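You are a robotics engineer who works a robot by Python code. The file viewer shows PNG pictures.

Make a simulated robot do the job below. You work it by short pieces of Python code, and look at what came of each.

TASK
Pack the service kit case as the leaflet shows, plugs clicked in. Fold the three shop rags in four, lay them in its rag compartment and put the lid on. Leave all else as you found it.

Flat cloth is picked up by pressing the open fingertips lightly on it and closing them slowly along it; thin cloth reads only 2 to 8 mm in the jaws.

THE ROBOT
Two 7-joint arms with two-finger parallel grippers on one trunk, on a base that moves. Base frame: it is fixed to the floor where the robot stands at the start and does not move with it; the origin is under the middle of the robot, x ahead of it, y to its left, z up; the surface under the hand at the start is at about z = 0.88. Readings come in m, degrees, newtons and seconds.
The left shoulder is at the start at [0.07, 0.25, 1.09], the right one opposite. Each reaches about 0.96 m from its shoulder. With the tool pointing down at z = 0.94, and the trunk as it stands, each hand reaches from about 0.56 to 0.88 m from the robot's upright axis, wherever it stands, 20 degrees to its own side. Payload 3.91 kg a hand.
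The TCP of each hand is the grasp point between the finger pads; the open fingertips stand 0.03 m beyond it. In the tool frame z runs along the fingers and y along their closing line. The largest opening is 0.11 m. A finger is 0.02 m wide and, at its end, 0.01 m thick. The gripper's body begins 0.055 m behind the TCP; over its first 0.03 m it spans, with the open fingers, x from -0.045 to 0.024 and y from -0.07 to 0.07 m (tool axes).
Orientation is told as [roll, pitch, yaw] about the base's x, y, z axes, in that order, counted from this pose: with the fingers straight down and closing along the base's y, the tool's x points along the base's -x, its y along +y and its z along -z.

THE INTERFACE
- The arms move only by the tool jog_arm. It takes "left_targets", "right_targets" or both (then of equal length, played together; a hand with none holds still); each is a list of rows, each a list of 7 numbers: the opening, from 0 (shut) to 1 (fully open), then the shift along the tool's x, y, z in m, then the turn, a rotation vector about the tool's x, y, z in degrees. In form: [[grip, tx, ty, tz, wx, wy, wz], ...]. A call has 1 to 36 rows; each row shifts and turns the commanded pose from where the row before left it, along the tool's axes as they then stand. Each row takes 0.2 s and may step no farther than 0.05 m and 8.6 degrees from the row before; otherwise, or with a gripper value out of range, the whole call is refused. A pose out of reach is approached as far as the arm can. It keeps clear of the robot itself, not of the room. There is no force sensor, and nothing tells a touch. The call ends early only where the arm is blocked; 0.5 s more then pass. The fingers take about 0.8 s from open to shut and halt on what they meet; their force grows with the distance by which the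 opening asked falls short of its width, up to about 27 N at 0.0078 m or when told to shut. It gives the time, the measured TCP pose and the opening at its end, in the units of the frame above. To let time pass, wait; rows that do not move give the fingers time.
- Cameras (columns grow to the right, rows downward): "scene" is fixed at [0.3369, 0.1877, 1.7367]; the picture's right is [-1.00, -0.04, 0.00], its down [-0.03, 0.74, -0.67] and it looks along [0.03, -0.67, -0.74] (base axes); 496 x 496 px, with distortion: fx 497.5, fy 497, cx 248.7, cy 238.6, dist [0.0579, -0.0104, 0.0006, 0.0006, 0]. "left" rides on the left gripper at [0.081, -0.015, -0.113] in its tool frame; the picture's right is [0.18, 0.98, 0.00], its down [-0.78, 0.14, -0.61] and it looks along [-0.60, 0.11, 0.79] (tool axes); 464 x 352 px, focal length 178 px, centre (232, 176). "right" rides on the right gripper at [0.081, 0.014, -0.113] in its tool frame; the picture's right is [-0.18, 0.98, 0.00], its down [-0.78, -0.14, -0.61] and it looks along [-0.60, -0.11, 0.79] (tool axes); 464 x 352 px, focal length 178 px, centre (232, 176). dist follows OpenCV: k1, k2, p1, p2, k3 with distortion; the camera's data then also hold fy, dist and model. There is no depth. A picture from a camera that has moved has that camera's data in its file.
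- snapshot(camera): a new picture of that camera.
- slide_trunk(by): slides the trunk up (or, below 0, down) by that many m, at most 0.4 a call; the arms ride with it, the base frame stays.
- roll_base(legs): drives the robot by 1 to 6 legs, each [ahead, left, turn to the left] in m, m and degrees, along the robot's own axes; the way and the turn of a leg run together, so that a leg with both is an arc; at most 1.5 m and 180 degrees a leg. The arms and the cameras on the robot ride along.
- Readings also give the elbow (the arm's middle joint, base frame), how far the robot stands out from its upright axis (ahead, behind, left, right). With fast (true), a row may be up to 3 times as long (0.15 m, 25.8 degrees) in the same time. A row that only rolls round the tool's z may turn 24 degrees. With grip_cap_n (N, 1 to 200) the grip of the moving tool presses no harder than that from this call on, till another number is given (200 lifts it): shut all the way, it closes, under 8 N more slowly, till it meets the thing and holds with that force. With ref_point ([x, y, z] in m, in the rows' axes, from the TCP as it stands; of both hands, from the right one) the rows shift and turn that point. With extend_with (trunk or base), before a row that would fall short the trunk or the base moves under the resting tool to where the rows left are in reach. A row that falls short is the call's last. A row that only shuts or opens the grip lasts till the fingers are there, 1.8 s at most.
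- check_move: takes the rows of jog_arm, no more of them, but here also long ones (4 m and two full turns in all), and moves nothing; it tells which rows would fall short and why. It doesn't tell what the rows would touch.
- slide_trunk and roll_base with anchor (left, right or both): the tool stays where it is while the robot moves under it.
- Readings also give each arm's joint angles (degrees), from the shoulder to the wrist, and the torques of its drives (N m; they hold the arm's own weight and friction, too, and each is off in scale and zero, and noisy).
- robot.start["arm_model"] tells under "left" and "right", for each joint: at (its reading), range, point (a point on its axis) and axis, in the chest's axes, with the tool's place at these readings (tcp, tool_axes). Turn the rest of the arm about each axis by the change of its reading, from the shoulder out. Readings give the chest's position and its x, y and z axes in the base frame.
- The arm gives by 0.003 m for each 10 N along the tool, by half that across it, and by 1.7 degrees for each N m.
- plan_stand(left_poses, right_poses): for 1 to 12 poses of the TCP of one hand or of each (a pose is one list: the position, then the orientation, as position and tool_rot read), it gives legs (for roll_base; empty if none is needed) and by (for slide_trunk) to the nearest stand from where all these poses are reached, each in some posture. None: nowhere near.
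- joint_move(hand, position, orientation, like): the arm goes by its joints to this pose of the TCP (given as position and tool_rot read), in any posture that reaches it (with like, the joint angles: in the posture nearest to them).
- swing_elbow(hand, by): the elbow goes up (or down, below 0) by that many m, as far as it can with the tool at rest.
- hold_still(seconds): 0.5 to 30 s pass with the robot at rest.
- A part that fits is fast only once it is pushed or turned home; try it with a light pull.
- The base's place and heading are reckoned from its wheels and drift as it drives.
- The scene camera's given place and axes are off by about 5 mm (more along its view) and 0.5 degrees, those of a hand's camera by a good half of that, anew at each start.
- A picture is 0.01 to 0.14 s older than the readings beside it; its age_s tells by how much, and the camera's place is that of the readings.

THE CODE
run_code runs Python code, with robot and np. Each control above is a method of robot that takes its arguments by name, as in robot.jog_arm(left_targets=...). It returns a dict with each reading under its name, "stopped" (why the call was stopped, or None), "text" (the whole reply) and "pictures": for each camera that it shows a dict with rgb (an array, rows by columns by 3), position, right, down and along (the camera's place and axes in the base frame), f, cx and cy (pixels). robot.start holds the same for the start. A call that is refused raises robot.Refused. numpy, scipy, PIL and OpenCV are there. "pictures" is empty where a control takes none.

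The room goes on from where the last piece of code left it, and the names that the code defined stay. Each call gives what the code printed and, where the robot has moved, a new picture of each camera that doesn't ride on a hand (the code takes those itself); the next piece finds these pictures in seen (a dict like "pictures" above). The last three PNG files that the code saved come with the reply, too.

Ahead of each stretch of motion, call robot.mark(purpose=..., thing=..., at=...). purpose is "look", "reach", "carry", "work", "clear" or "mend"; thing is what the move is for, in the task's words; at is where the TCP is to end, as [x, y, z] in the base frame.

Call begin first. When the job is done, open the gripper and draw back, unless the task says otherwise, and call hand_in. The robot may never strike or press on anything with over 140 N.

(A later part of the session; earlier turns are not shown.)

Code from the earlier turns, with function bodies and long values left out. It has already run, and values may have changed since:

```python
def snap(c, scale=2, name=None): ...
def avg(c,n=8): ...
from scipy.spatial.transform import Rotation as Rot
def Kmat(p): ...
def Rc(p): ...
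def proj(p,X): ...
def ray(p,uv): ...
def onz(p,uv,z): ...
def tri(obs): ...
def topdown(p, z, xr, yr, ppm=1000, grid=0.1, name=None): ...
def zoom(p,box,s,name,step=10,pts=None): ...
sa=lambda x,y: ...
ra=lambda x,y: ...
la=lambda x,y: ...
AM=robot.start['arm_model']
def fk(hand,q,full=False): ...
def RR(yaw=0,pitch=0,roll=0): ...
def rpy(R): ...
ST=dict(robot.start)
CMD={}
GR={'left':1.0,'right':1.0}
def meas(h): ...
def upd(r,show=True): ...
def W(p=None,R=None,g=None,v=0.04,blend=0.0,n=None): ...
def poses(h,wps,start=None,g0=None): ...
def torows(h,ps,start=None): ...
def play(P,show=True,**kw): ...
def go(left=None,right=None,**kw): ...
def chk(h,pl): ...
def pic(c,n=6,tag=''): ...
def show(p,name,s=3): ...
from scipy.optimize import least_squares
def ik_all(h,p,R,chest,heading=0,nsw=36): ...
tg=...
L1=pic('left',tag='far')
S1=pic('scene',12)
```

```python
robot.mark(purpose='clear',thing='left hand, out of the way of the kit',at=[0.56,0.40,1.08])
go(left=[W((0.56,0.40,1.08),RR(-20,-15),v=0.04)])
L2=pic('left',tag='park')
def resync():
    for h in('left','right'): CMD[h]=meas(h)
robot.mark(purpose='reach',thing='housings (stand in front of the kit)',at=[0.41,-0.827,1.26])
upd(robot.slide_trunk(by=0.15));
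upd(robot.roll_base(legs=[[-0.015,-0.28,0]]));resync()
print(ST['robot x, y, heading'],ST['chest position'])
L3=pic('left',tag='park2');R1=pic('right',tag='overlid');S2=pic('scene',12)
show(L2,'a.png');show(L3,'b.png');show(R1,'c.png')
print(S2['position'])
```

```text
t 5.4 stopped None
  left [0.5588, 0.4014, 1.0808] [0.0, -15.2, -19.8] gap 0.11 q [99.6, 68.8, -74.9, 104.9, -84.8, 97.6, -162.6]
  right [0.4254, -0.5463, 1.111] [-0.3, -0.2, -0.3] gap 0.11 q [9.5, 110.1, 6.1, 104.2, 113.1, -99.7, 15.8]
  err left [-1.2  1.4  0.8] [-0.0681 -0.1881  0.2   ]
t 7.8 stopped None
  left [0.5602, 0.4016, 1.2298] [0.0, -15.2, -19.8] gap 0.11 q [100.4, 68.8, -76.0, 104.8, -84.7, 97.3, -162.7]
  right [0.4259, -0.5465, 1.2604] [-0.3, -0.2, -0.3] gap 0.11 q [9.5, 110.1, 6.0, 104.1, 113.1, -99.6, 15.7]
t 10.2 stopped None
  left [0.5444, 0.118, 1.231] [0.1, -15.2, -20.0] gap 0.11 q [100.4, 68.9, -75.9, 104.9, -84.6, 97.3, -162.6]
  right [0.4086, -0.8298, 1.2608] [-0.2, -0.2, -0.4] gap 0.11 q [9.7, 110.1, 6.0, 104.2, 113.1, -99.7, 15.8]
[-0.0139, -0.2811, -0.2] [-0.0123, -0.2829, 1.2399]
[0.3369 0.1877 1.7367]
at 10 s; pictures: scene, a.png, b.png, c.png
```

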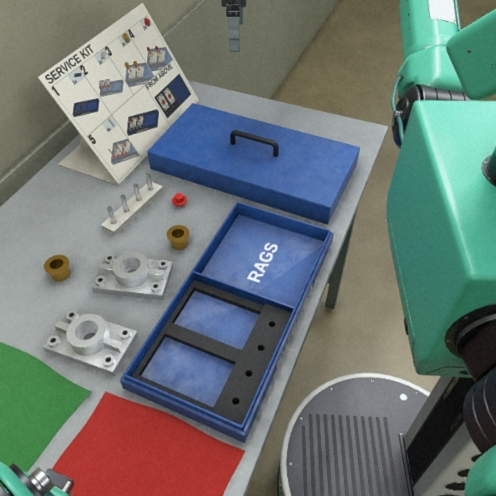

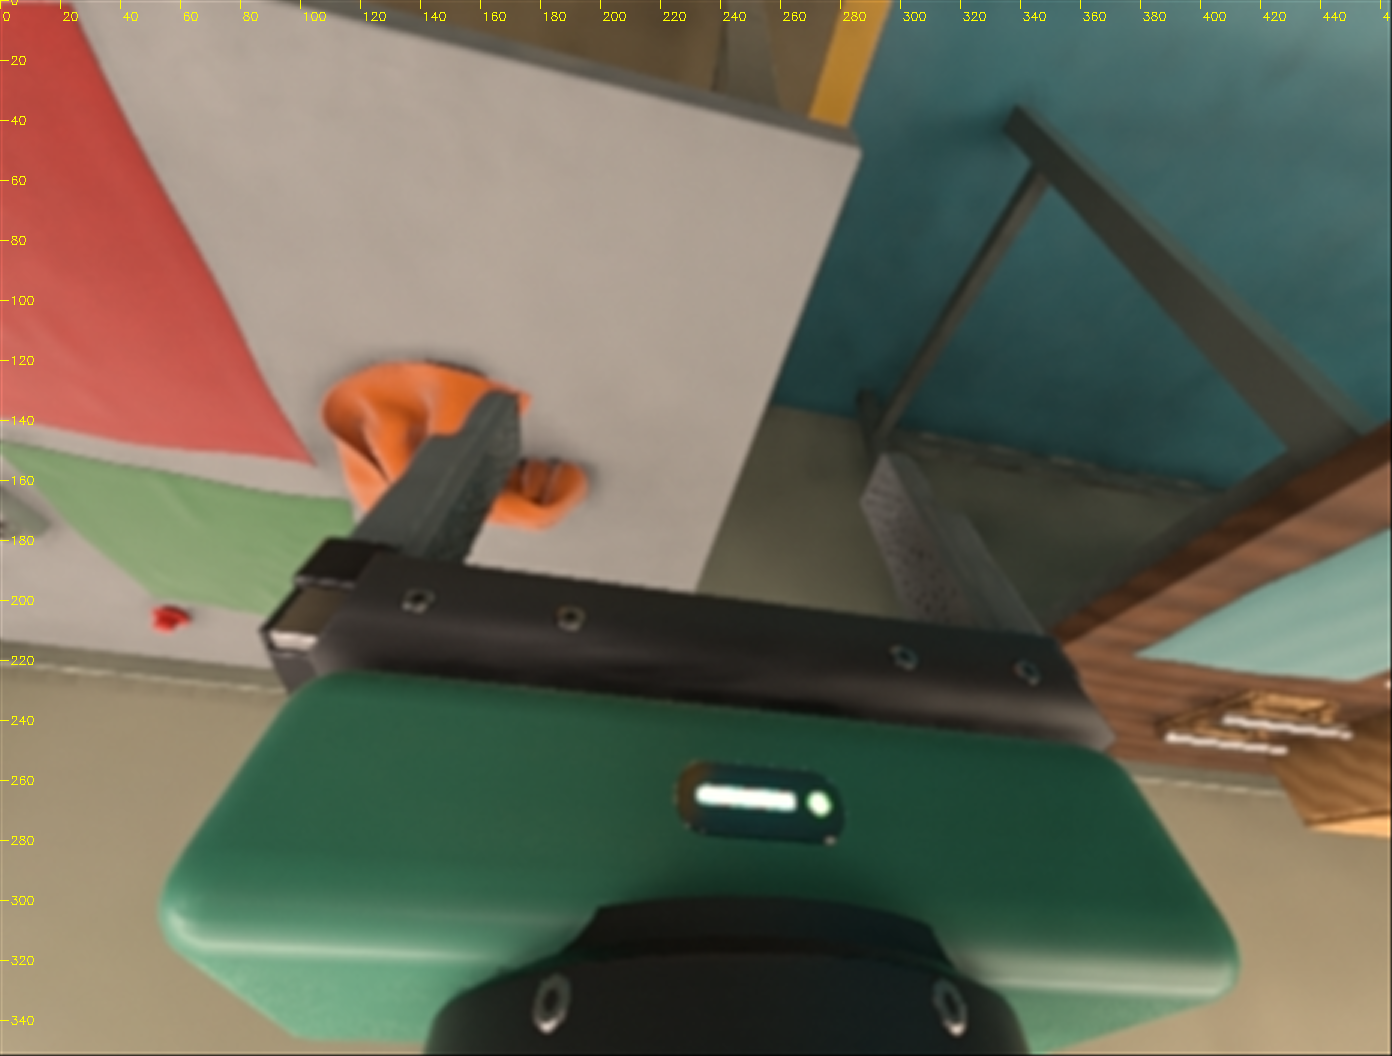

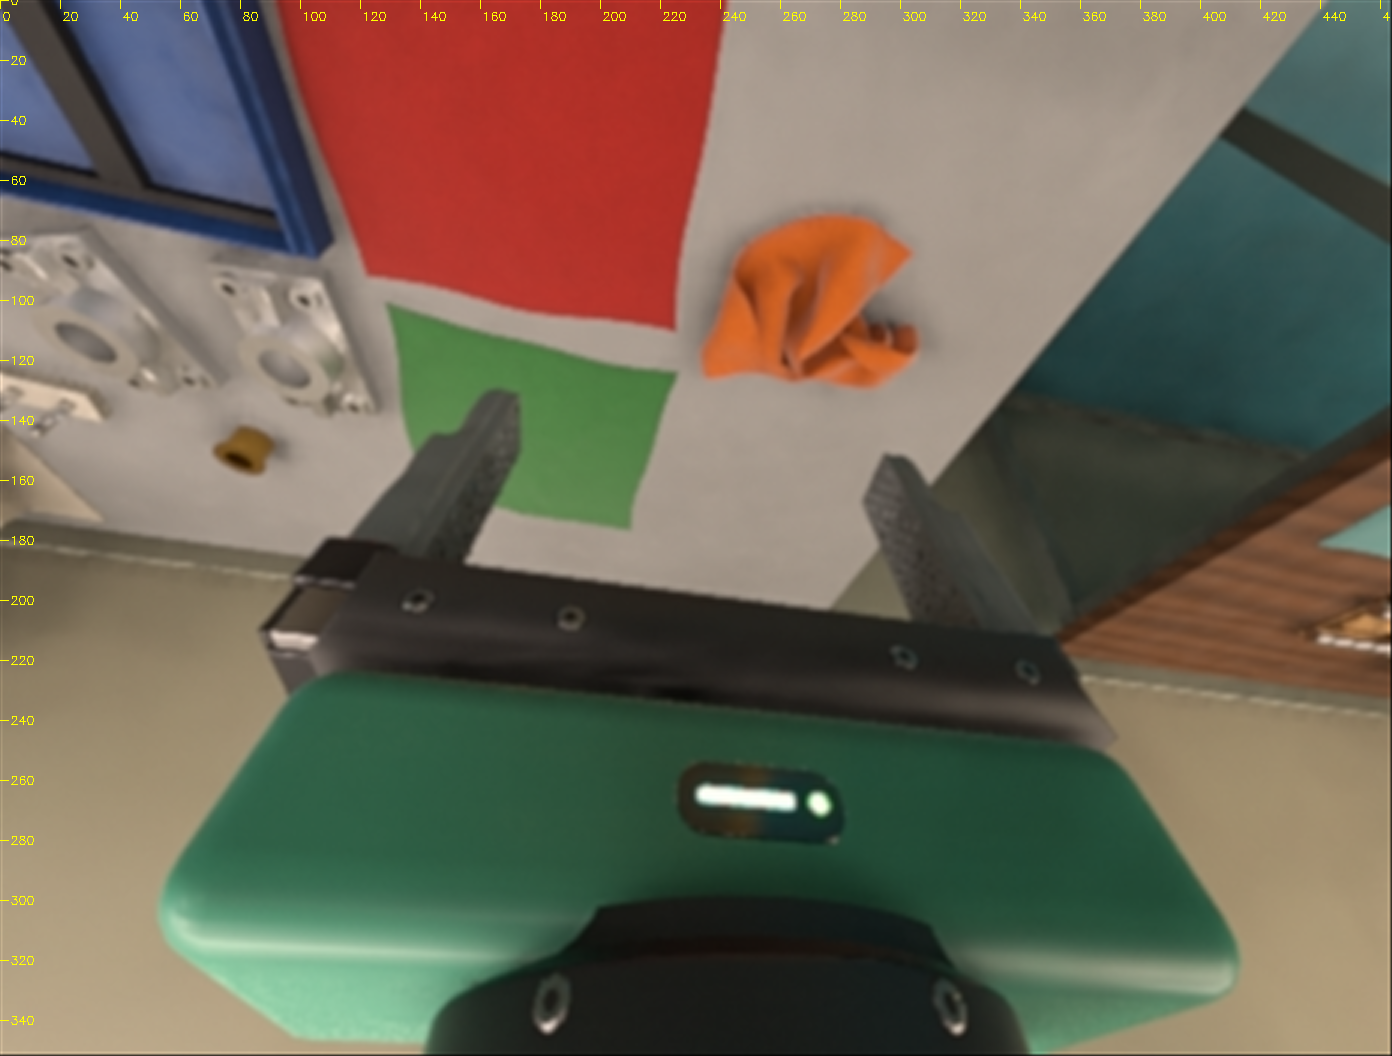

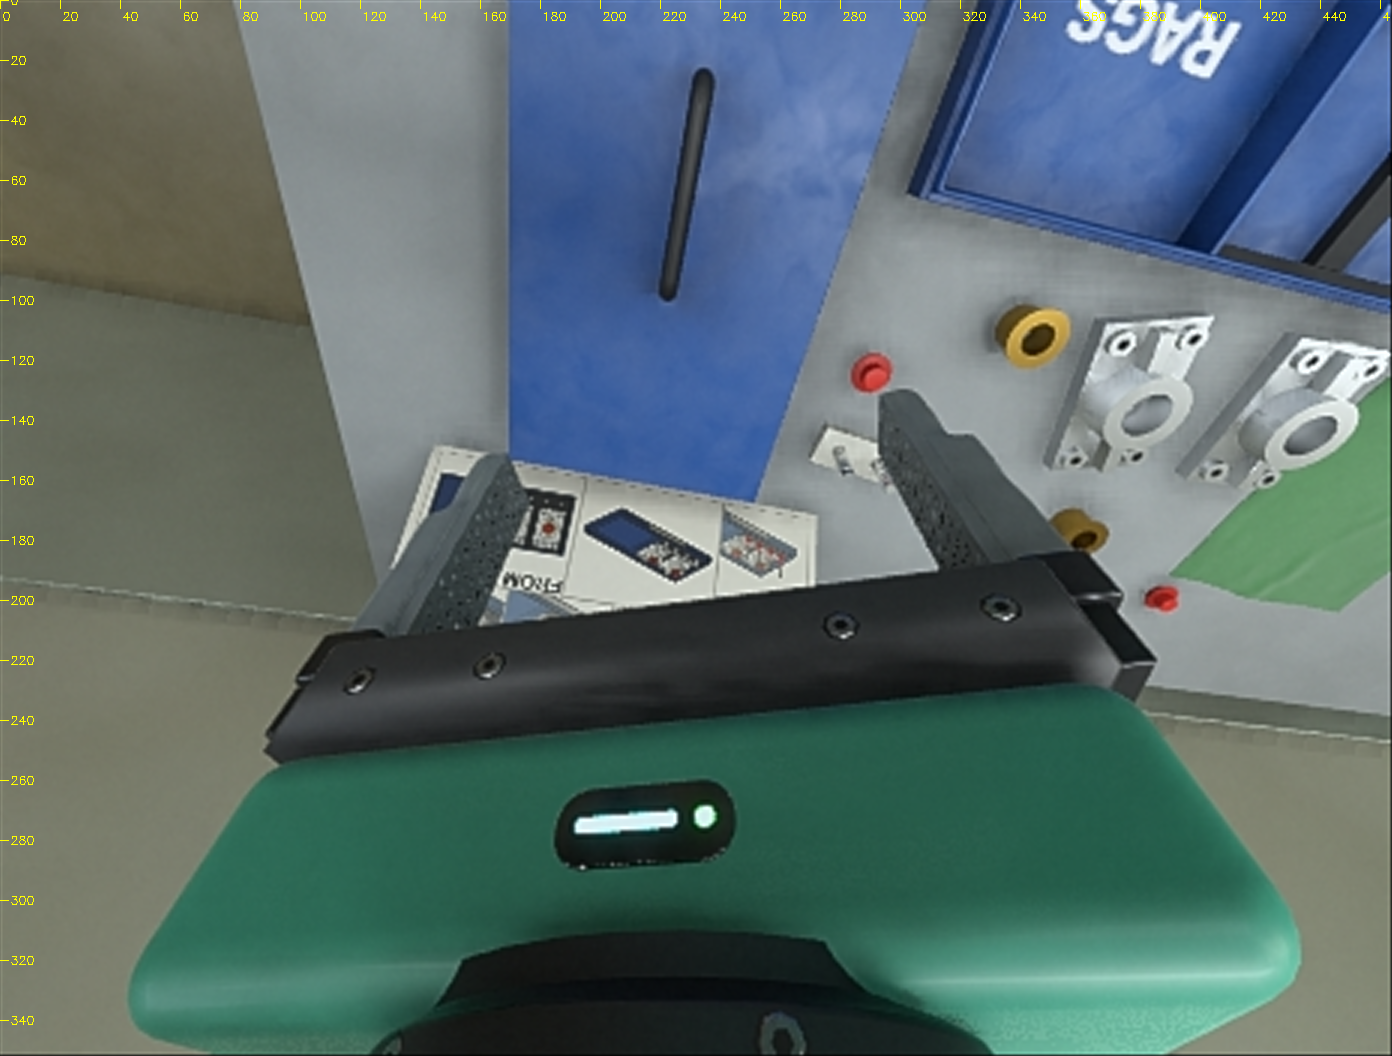

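```python
print('plug2',*tri([(L2,(57,206)),(R1,(387,199.5))]))
def dark(p,uv,r=3.0,it=4,sign=1):
    g=p['rgb'].astype(float).mean(2)*sign;u,v=uv
    for _ in range(it):
        x0,x1,y0,y1=int(u-r-2),int(u+r+3),int(v-r-2),int(v+r+3)
        x0=max(x0,0);y0=max(y0,0);x1=min(x1,g.shape[1]);y1=min(y1,g.shape[0])
        X,Y=np.meshgrid(np.arange(x0,x1),np.arange(y0,y1));s=g[y0:y1,x0:x1]
        m=np.clip(r+0.5-np.hypot(X-u,Y-v),0,1);lo=s[m>0.5].min();hi=np.percentile(s[m>0.5],85)
        w=np.clip((lo+0.65*(hi-lo))-s,0,None)*m
        u,v=(w*X).sum()/w.sum(),(w*Y).sum()/w.sum()
    return np.array([u,v])
Bs=[dark(S2,np.array(q)/3,3.2) for q in[(488,790),(465,857),(299,839),(327,773)]]
Br=[dark(R1,np.array(q)/3,2.6) for q in[(1123,344),(1194,338),(1135,456),(1075,460)]]
As=[dark(S2,np.array(q)/3,3.5) for q in[(373,997),(323,1078),(157,1020),(213,943)]]
Ar=[dark(R1,np.array(q)/3,2.6) for q in[(1311,359),(1371,369),(1268,480),(1216,471)]]
for n,s,r in(('B',Bs,Br),('A',As,Ar)):
    X=np.array([tri([(S2,a),(R1,b)])[0] for a,b in zip(s,r)]);print(n,X)
    for p,uv in((S2,s),(R1,r)):
        Y=onz(p,np.array(uv),0.905);d=Y[2]+Y[3]-Y[0]-Y[1];e=Y[1]+Y[2]-Y[0]-Y[3]
        print(Y.mean(0),np.degrees(np.arctan2(d[1],d[0])),np.linalg.norm(d)/2,np.linalg.norm(e)/2)
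Hs=[dark(S2,np.array(q)/3,5) for q in[(706,1202),(745,1118),(782,1042),(815,971)]]
print(onz(S2,np.array(Hs),0.898))
topdown(S2,0.898,(0.22,0.62),(-0.52,-0.08),3000,grid=0.02,name='a.png')
zoom(R1,(190,160,280,205),14,'b.png')
```

```text
plug2 [ 0.919 -0.325  0.893] [0.0015, 0.0015]
B [[ 0.5544 -0.4782  0.9059]
 [ 0.5605 -0.4186  0.9052]
 [ 0.678  -0.4304  0.9051]
 [ 0.6721 -0.4899  0.9051]]
[ 0.6135 -0.4532  0.905 ] -5.335007850658404 0.11804118359598119 0.06013146107360188
[ 0.6197 -0.4536  0.905 ] -5.811946969593368 0.11822714408302008 0.05980128551554678
A [[ 0.6009 -0.3073  0.9046]
 [ 0.6197 -0.2504  0.9039]
 [ 0.7321 -0.2871  0.9039]
 [ 0.7135 -0.344   0.9042]]
[ 0.6622 -0.2951  0.905 ] -17.824399284711337 0.11817767847907867 0.05998884452978869
[ 0.6706 -0.2969  0.905 ] -18.097048997079117 0.11815558697813429 0.05969194093473362
[[ 0.3771 -0.1826  0.898 ]
 [ 0.3566 -0.2354  0.898 ]
 [ 0.3361 -0.2883  0.898 ]
 [ 0.3159 -0.341   0.898 ]]
at 10 s; pictures: a.png, b.png
```

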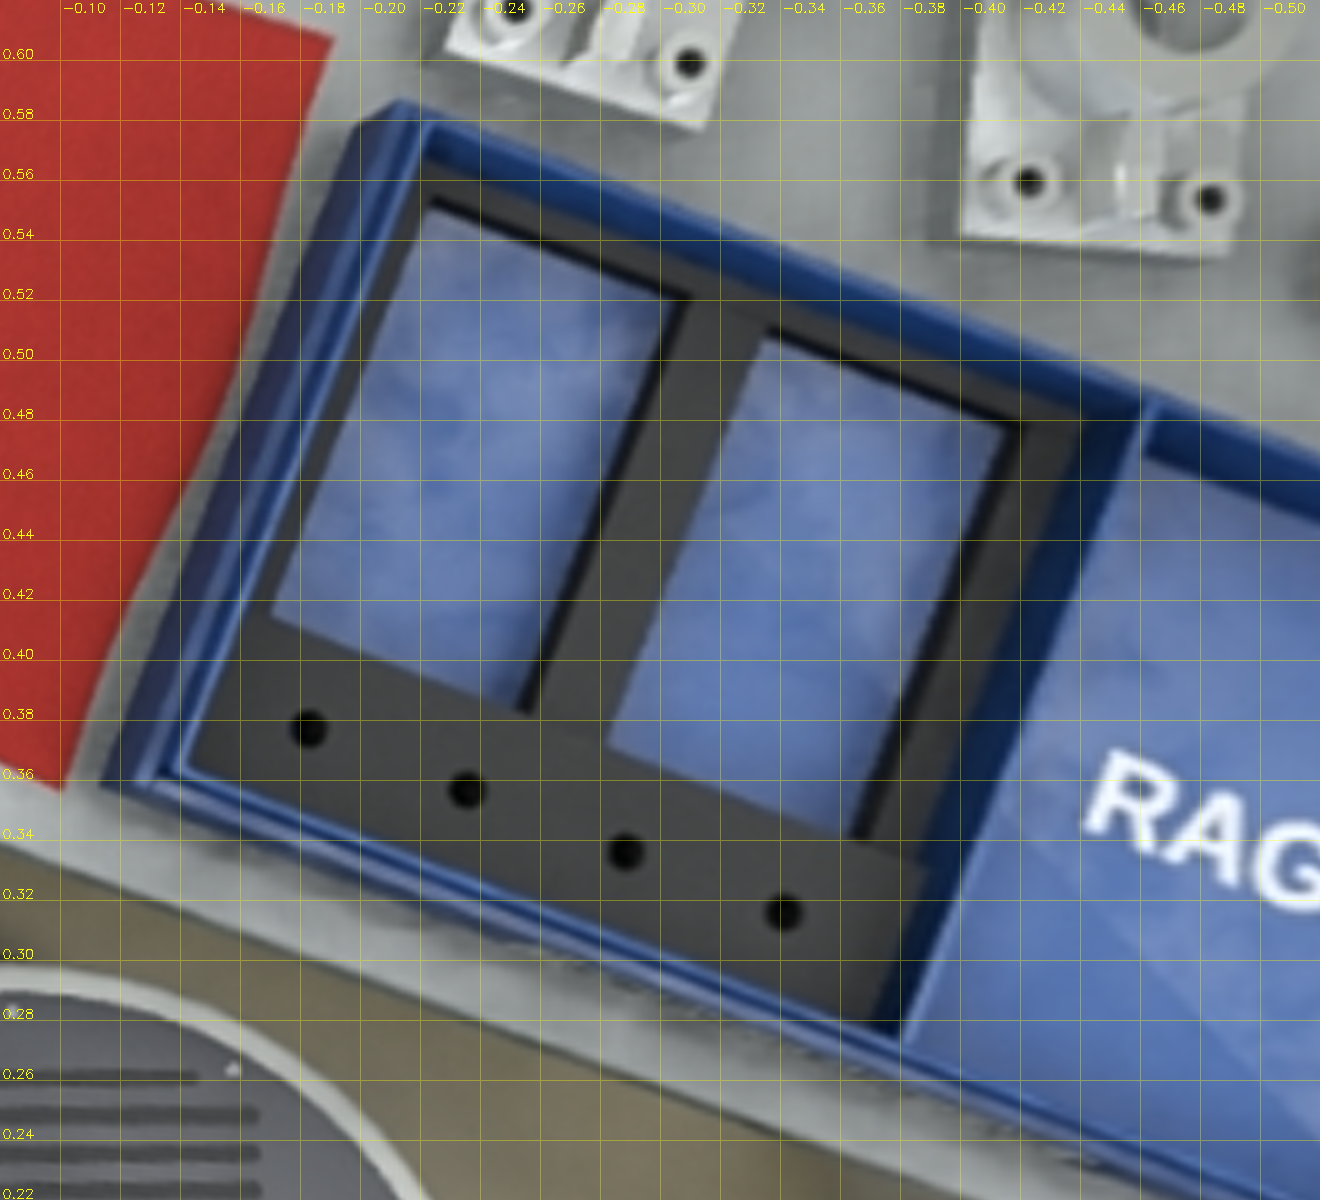

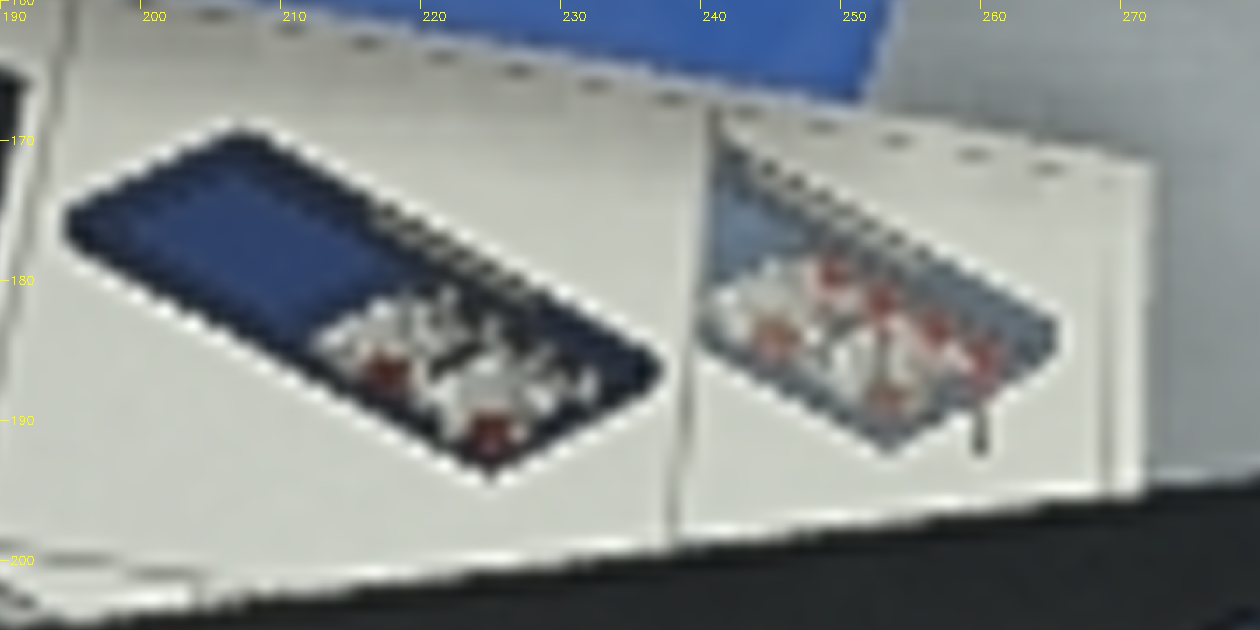

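```python
robot.mark(purpose='reach',thing='housing',at=[0.617,-0.453,0.932])
go(right=[W((0.60,-0.475,1.07),RR(-5.6),0.9,blend=0.04),W((0.617,-0.453,1.0),v=0.03)])
R2=pic('right',tag='preB');S3=pic('scene',12)
show(R2,'a.png');show(S3,'b.png')
```

```text
t 13.9 stopped None
  left [0.5441, 0.1211, 1.2304] [0.0, -15.2, -19.9] gap 0.11 q [100.6, 69.0, -75.8, 105.1, -84.5, 97.5, -162.6]
  right [0.5999, -0.4721, 1.0545] [0.1, -0.2, -5.7] gap 0.1001 q [-65.8, 146.1, 56.6, 96.3, 108.7, -69.3, 58.8]
  err right [-17.1 -19.1  54.5] [ 0.0798 -0.2089 -0.0998]
at 14 s; pictures: scene, a.png, b.png
```

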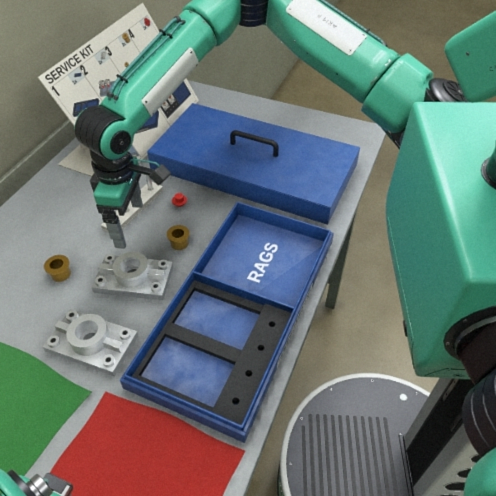

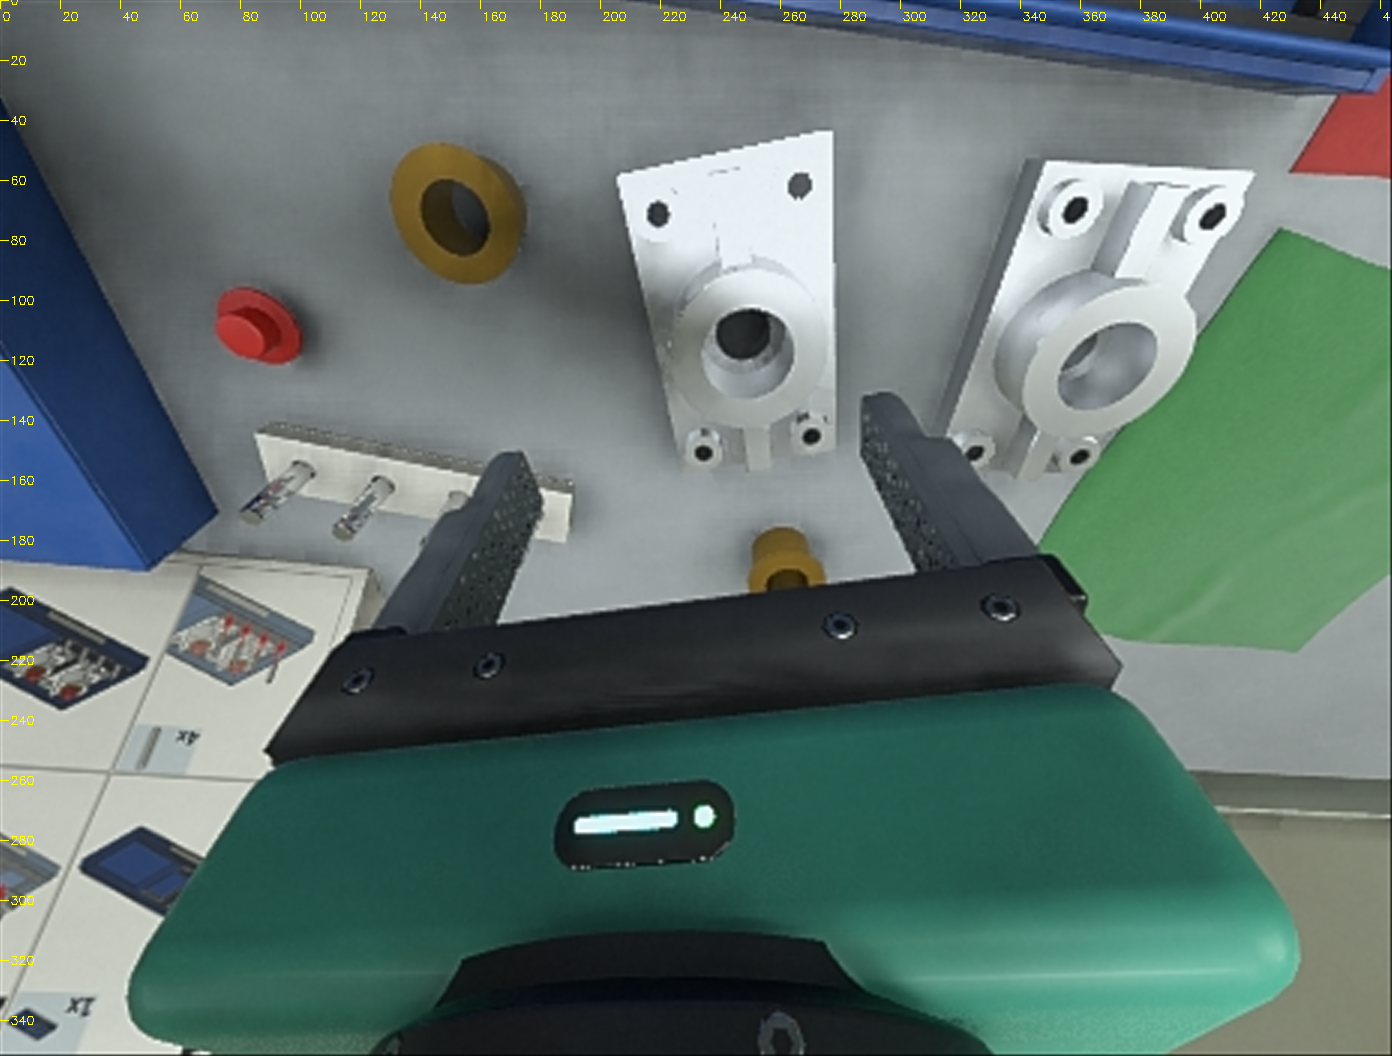

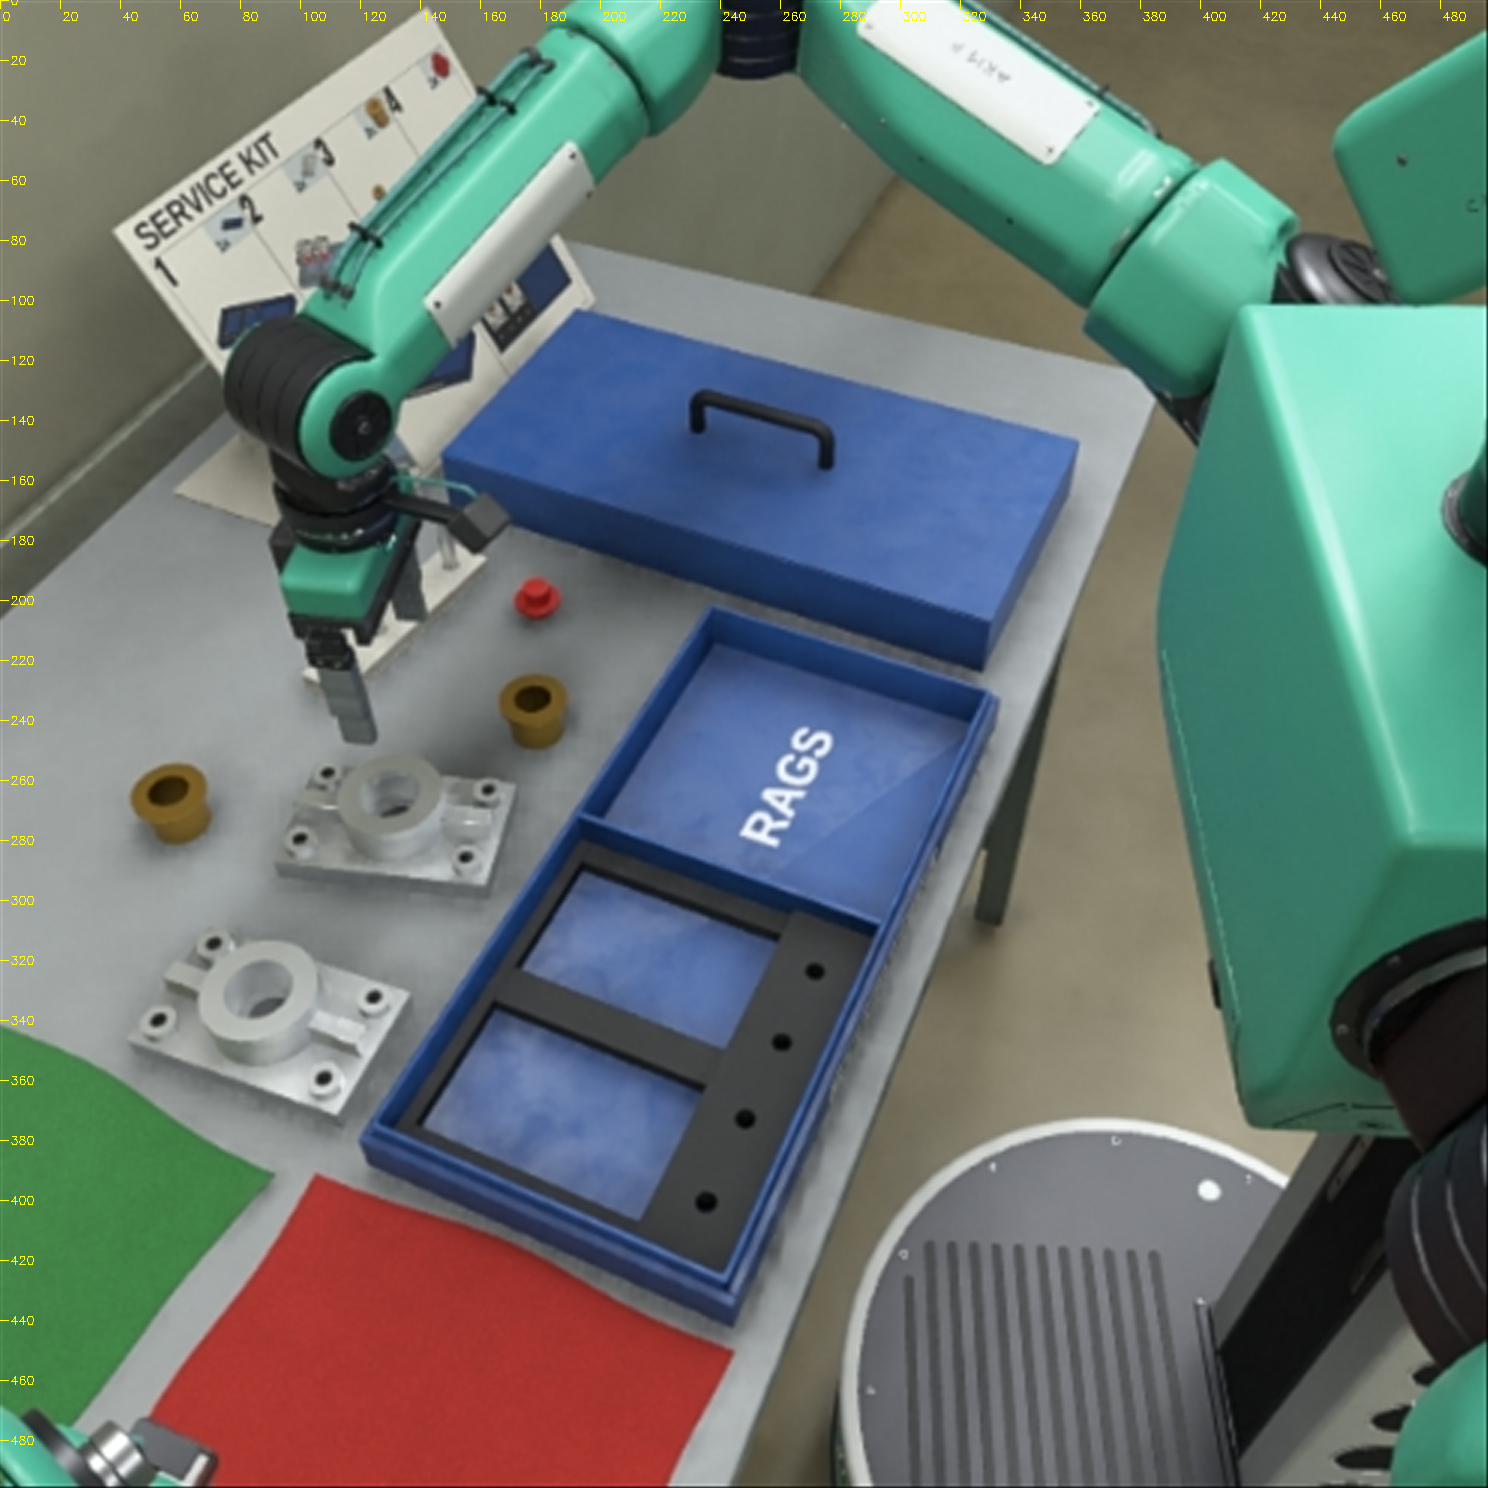

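```python
CMD['right']=meas('right');GR['right']=0.91
print(ST['right_elbow'],ST['chest position'])
def ikq(h,p,R,q0,chest=None,wq=0.02):
    chest=np.array(ST['chest position']) if chest is None else chest
    A=np.array(ST['chest axes']).T
    pc=A.T@(np.array(p)-chest);Rc_=A.T@R;rg=np.array(AM[h]['range']);q0=np.array(q0,float)
    def f(q):
        P,T=fk(h,q);return np.r_[(P-pc)*1000,Rot.from_matrix(T@Rc_.T).as_rotvec()*300,wq*(q-q0)]
    s=least_squares(f,np.clip(q0,rg[:,0]+1,rg[:,1]-1),bounds=(rg[:,0],rg[:,1]));return s.x,np.linalg.norm(s.fun[:3])
def fkw(h,q):
    A=np.array(ST['chest axes']).T;c=np.array(ST['chest position']);P,T,pts,_=fk(h,q,True);return A@P+c,A@T,pts@A.T+c
qn=np.array(ST['right_joint angles'])
for q0 in([80,35,-90,90,80,-85,60],[110,35,-120,95,105,-70,60],[60,35,-70,90,65,-95,60]):
    q,e=ikq('right',(0.617,-0.453,1.03),RR(-5.6),q0);print(q.round(),e)
    for s in np.linspace(0,1,7):
        P,T,pts=fkw('right',qn+s*(q-qn));print('   ',P,pts[3],T[:,2])
chk('right',[((0.617,-0.453,1.0),RR(-5.6)),((0.617,-0.453,0.932),RR(-5.6))])
```

```text
[0.3699, -0.7409, 1.3689] [-0.0107, -0.2802, 1.2389]
[ 85.  36. -86.  91.  86. -91.  61.] 0.0006134218702139894
    [ 0.5975 -0.47    1.0571] [ 0.371  -0.7375  1.3702] [ 0.0066  0.0011 -1.    ]
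    [ 0.5884 -0.7362  1.1463] [ 0.2326 -0.8377  1.422 ] [ 0.1168 -0.1717 -0.9782]
    [ 0.4959 -0.8966  1.1301] [ 0.1099 -0.9043  1.3661] [ 0.1035 -0.1068 -0.9889]
    [ 0.4572 -0.9023  1.0249] [ 0.0737 -0.9282  1.2456] [ 0.0761  0.1218 -0.9896]
    [ 0.5087 -0.7774  0.9465] [ 0.1434 -0.9064  1.1418] [ 0.0075  0.3182 -0.948 ]
    [ 0.58   -0.5992  0.9584] [ 0.2754 -0.8426  1.1252] [-0.0778  0.2947 -0.9524]
    [ 0.617 -0.453  1.03 ] [ 0.3905 -0.7462  1.2149] [ 0.  0. -1.]
[ 108.   31. -120.   91.  106.  -70.   59.] 0.0005862756532467941
    [ 0.5975 -0.47    1.0571] [ 0.371  -0.7375  1.3702] [ 0.0066  0.0011 -1.    ]
    [ 0.5815 -0.7531  1.1448] [ 0.2179 -0.8419  1.4285] [ 0.1283 -0.1304 -0.9831]
    [ 0.4857 -0.9006  1.1047] [ 0.0914 -0.9088  1.3591] [ 0.1567  0.0179 -0.9875]
    [ 0.472  -0.8589  0.9851] [ 0.0777 -0.9279  1.2292] [ 0.1572  0.3189 -0.9347]
    [ 0.5375 -0.6869  0.93  ] [ 0.1805 -0.8975  1.1485] [ 0.0429  0.5212 -0.8524]
    [ 0.586  -0.5142  0.9611] [ 0.32   -0.8246  1.1894] [-0.0969  0.4194 -0.9026]
    [ 0.617 -0.453  1.03 ] [ 0.3916 -0.7218  1.3395] [ 0.  0. -1.]
[  71.   33.  -64.   91.   74. -104.   59.] 0.0009423315844894246
    [ 0.5975 -0.47    1.0571] [ 0.371  -0.7375  1.3702] [ 0.0066  0.0011 -1.    ]
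    [ 0.5904 -0.7306  1.1447] [ 0.2383 -0.8395  1.4131] [ 0.1105 -0.1868 -0.9762]
    [ 0.4994 -0.8947  1.1349] [ 0.1183 -0.9061  1.3566] [ 0.076  -0.1586 -0.9844]
    [ 0.4503 -0.9173  1.0357] [ 0.075  -0.9281  1.2357] [ 0.0257  0.0329 -0.9991]
    [ 0.4918 -0.8115  0.9488] [ 0.1316 -0.9026  1.1201] [-0.0358  0.2172 -0.9755]
    [ 0.5709 -0.6342  0.9502] [ 0.2574 -0.8331  1.0766] [-0.0919  0.2232 -0.9704]
    [ 0.617 -0.453  1.03 ] [ 0.3852 -0.7288  1.133 ] [ 0.  0. -1.]
right hand would fall short: row 1, 2 (row 1: joint 1, 2 at its end (1 is at the shoulder); short by 0.056 m and 0.0 degrees; another posture of the arm reaches the last pose; with extend_with the robot looks for a place from which the rows are in reach)
at 14 s; pictures: scene
```

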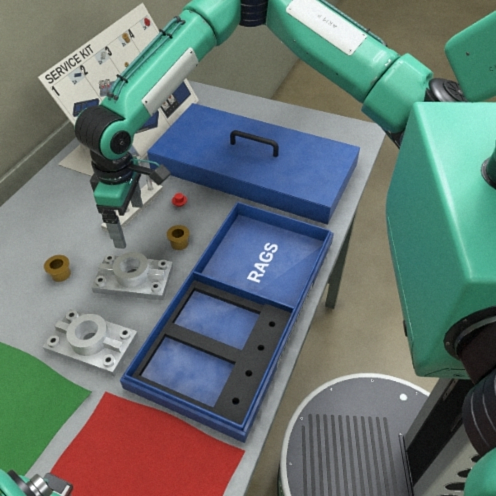

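```python
for tgt,q0 in (((0.45,-0.68,1.16),[85,65,-85,115,85,-90,60]),((0.45,-0.68,1.16),[65,65,-65,115,75,-105,60]),((0.48,-0.62,1.16),[85,55,-85,115,85,-90,60])):
    q,e=ikq('right',tgt,RR(-5.6),q0);print(q.round(),e)
    for s in np.linspace(0,1,9):
        P,T,pts=fkw('right',qn+s*(q-qn));print('   ',P,'u',round(P[0]*.94-P[1]*.342,2),pts[3],T[:,2])
print('leaflet corner',onz(S2,(119,184),0.88),onz(S2,(198,101),0.88))
print('handle',tri([(S2,(233,131.5)),(R1,(222.5,98))]),tri([(S2,(274,141.5)),(R1,(234.5,25))]))
```

```text
[  95.   75.  -77.  117.   99. -104.   49.] 0.0018862385706334783
    [ 0.5975 -0.47    1.0571] u 0.72 [ 0.371  -0.7375  1.3702] [ 0.0066  0.0011 -1.    ]
    [ 0.5927 -0.6274  1.1438] u 0.77 [ 0.2824 -0.7901  1.4405] [ 0.0912 -0.1861 -0.9783]
    [ 0.5386 -0.7549  1.2038] u 0.76 [ 0.182  -0.8364  1.462 ] [ 0.0959 -0.2597 -0.9609]
    [ 0.4682 -0.8363  1.2161] u 0.73 [ 0.0944 -0.8747  1.4368] [ 0.0733 -0.222  -0.9723]
    [ 0.4166 -0.8659  1.1894] u 0.69 [ 0.0398 -0.9033  1.3791] [ 0.0568 -0.108  -0.9925]
    [ 0.4    -0.8491  1.1513] u 0.67 [ 0.0285 -0.9214  1.311 ] [ 0.0441  0.0249 -0.9987]
    [ 0.4119 -0.8     1.1282] u 0.66 [ 0.058  -0.9283  1.2565] [ 0.0219  0.1147 -0.9932]
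    [ 0.4339 -0.7374  1.1321] u 0.66 [ 0.1142 -0.9243  1.2348] [-0.0029  0.1132 -0.9936]
    [ 0.45 -0.68  1.16] u 0.66 [ 0.1754 -0.91    1.255 ] [ 0.  0. -1.]
[  75.   73.  -54.  117.   96. -111.   50.] 0.001764422084578752
    [ 0.5975 -0.47    1.0571] u 0.72 [ 0.371  -0.7375  1.3702] [ 0.0066  0.0011 -1.    ]
    [ 0.5926 -0.6154  1.1365] u 0.77 [ 0.2898 -0.7912  1.4302] [ 0.0801 -0.1677 -0.9826]
    [ 0.5457 -0.7334  1.1929] u 0.76 [ 0.1991 -0.8382  1.4488] [ 0.0838 -0.242  -0.9667]
    [ 0.483  -0.8119  1.21  ] u 0.73 [ 0.1184 -0.8766  1.427 ] [ 0.0588 -0.2225 -0.9732]
    [ 0.4322 -0.8463  1.1931] u 0.7 [ 0.0648 -0.905   1.3752] [ 0.0352 -0.1353 -0.9902]
    [ 0.4092 -0.8394  1.1621] u 0.67 [ 0.0482 -0.9224  1.31  ] [ 0.0181 -0.0246 -0.9995]
    [ 0.4132 -0.8006  1.139 ] u 0.66 [ 0.0699 -0.9282  1.251 ] [ 0.0008  0.0599 -0.9982]
    [ 0.4317 -0.7428  1.1377] u 0.66 [ 0.1216 -0.9224  1.2159] [-0.0128  0.0759 -0.997 ]
    [ 0.45 -0.68  1.16] u 0.66 [ 0.188  -0.9054  1.2163] [ 0.  0. -1.]
[  95.   66.  -78.  115.   99. -104.   56.] 0.0016687493210564657
    [ 0.5975 -0.47    1.0571] u 0.72 [ 0.371  -0.7375  1.3702] [ 0.0066  0.0011 -1.    ]
    [ 0.5927 -0.6354  1.1429] u 0.77 [ 0.2784 -0.7963  1.4367] [ 0.0911 -0.1734 -0.9806]
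    [ 0.5365 -0.7654  1.1964] u 0.77 [ 0.1761 -0.8468  1.4503] [ 0.096  -0.2259 -0.9694]
    [ 0.4684 -0.8421  1.198 ] u 0.73 [ 0.092  -0.8865  1.4149] [ 0.078  -0.1625 -0.9836]
    [ 0.4257 -0.8602  1.1628] u 0.69 [ 0.0474 -0.9136  1.3484] [ 0.0651 -0.0265 -0.9975]
    [ 0.4214 -0.8275  1.1237] u 0.68 [ 0.0517 -0.9269  1.2769] [ 0.0476  0.1153 -0.9922]
    [ 0.4426 -0.7617  1.1078] u 0.68 [ 0.0986 -0.9261  1.2275] [ 0.0134  0.1939 -0.9809]
    [ 0.4671 -0.6854  1.1226] u 0.67 [ 0.1691 -0.9117  1.2197] [-0.0175  0.16   -0.987 ]
    [ 0.48 -0.62  1.16] u 0.66 [ 0.2367 -0.8847  1.2602] [ 0.  0. -1.]
leaflet corner [ 0.7107 -0.7515  0.88  ] [ 0.5517 -1.137   0.88  ]
handle (array([ 0.4241, -0.8537,  0.978 ]), [0.0005, 0.0005]) (array([ 0.3169, -0.8082,  0.9847]), [0.0027, 0.0027])
at 14 s; pictures: none, as the robot has not moved
```

```python
robot.mark(purpose='mend',thing='right arm posture (shoulder at its limit)',at=[0.44,-0.69,1.12])
q,e=ikq('right',(0.44,-0.69,1.12),RR(-5.6),[75,72,-70,117,85,-100,50]);print(q)
try:
    r=robot.joint_move(hand='right',position=[0.44,-0.69,1.12],orientation=[0,0,-5.6],like=[float(x) for x in q]);upd(r);CMD['right']=meas('right')
    print(ST['right_elbow'])
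    chk('right',[((0.617,-0.453,1.0),RR(-5.6)),((0.617,-0.453,0.932),RR(-5.6)),((0.61,-0.45,1.0),RR(-3)),((0.44,-0.345,1.0),RR(-21)),((0.44,-0.345,0.94),RR(-21)),((0.66,-0.295,1.0),RR(-21)),((0.66,-0.295,0.935),RR(-21)),((0.475,-0.23,1.0),RR(-21)),((0.475,-0.23,0.94),RR(-21)),((0.772,-0.459,1.0),RR(-21)),((0.772,-0.459,0.92),RR(-21)),((0.69,-0.6,1.0),RR(-21)),((0.69,-0.6,0.94),RR(-21)),((0.62,-0.73,1.0),RR(-21)),((0.62,-0.73,0.94),RR(-21)),((0.375,-0.19,1.0),RR(-21)),((0.375,-0.19,0.94),RR(-21)),((0.315,-0.35,0.94),RR(-21))])
except robot.Refused as ex: print('refused',ex)
```

```text
[  78.6304   77.7396  -65.7805  119.5301   94.5189 -102.4498   47.299 ]
t 20.8 stopped None
  left [0.5443, 0.12, 1.2307] [0.0, -15.2, -19.9] gap 0.11 q [99.7, 68.9, -75.0, 104.9, -84.8, 97.6, -162.6]
  right [0.4398, -0.69, 1.1198] [0.0, 0.1, -5.8] gap 0.1001 q [78.5, 77.6, -65.4, 120.1, 94.6, -102.8, 48.2]
[0.1571, -0.918, 1.228]
every row is in reach
at 21 s; pictures: scene
```

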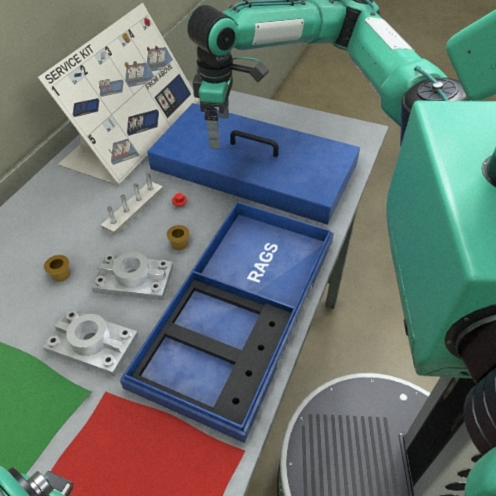

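```python
def play(P,show=True,**kw):
    n=max(len(v) for v in P.values())
    for h in P: P[h]=P[h]+[P[h][-1]]*(n-len(P[h]))
    for i in range(0,n,36):
        a={h+'_targets':torows(h,P[h][i:i+36]) for h in P}
        r=robot.jog_arm(**a,**kw);upd(r,False);bad=bool(r.get('stopped'))
        for h in P:
            e=P[h][i:i+36][-1];CMD[h]=(e[0],e[1]);GR[h]=e[2]
            if np.linalg.norm(meas(h)[0]-e[0])>0.015: bad=True
        if bad:
            print('!!!',r['text'])
            for h in P: print('wanted',CMD[h][0]);CMD[h]=meas(h)
            raise RuntimeError('move fell short')
    if show:
        print('t',ST['clock'])
        for h in P: print(' ',h,ST[h+'_position'],ST[h+'_tool_rot'],'gap',ST[h+'_finger_gap'],'q',ST[h+'_joint angles'],'\n    err mm',((meas(h)[0]-CMD[h][0])*1000).round(1),np.degrees(Rot.from_matrix(meas(h)[1]@CMD[h][1].T).as_rotvec()).round(2),'tq',ST[h+'_joint torques'])
        for l in r['text'].split('\n'):
            if not any(l.startswith(k) for k in('clock','left_','right_','trunk','robot x','stands','chest')): print('  >',l)
    return r
R3=pic('right',tag='posture')
robot.mark(purpose='reach',thing='housing',at=[0.617,-0.453,0.932])
go(right=[W((0.60,-0.475,1.05),RR(-5.6),0.9,blend=0.04),W((0.617,-0.453,0.995),v=0.03)])
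R4=pic('right',tag='preB');S4=pic('scene',12)
show(R3,'a.png');show(R4,'b.png')
```

```text
t 23.7
  right [0.6167, -0.4528, 0.9957] [0.0, -0.2, -5.2] gap 0.1001 q [74.7, 34.7, -75.6, 91.8, 77.3, -95.6, 60.0] 
    err mm [-0.3  0.2  0.7] [-0.02 -0.2   0.4 ] tq [34.9, 1.21, 8.5, 2.8, -0.08, -0.13, 0.01]
  > right joints allow a turn about the tool's z of: [110.0, -230.0]
at 24 s; pictures: scene, a.png, b.png
```

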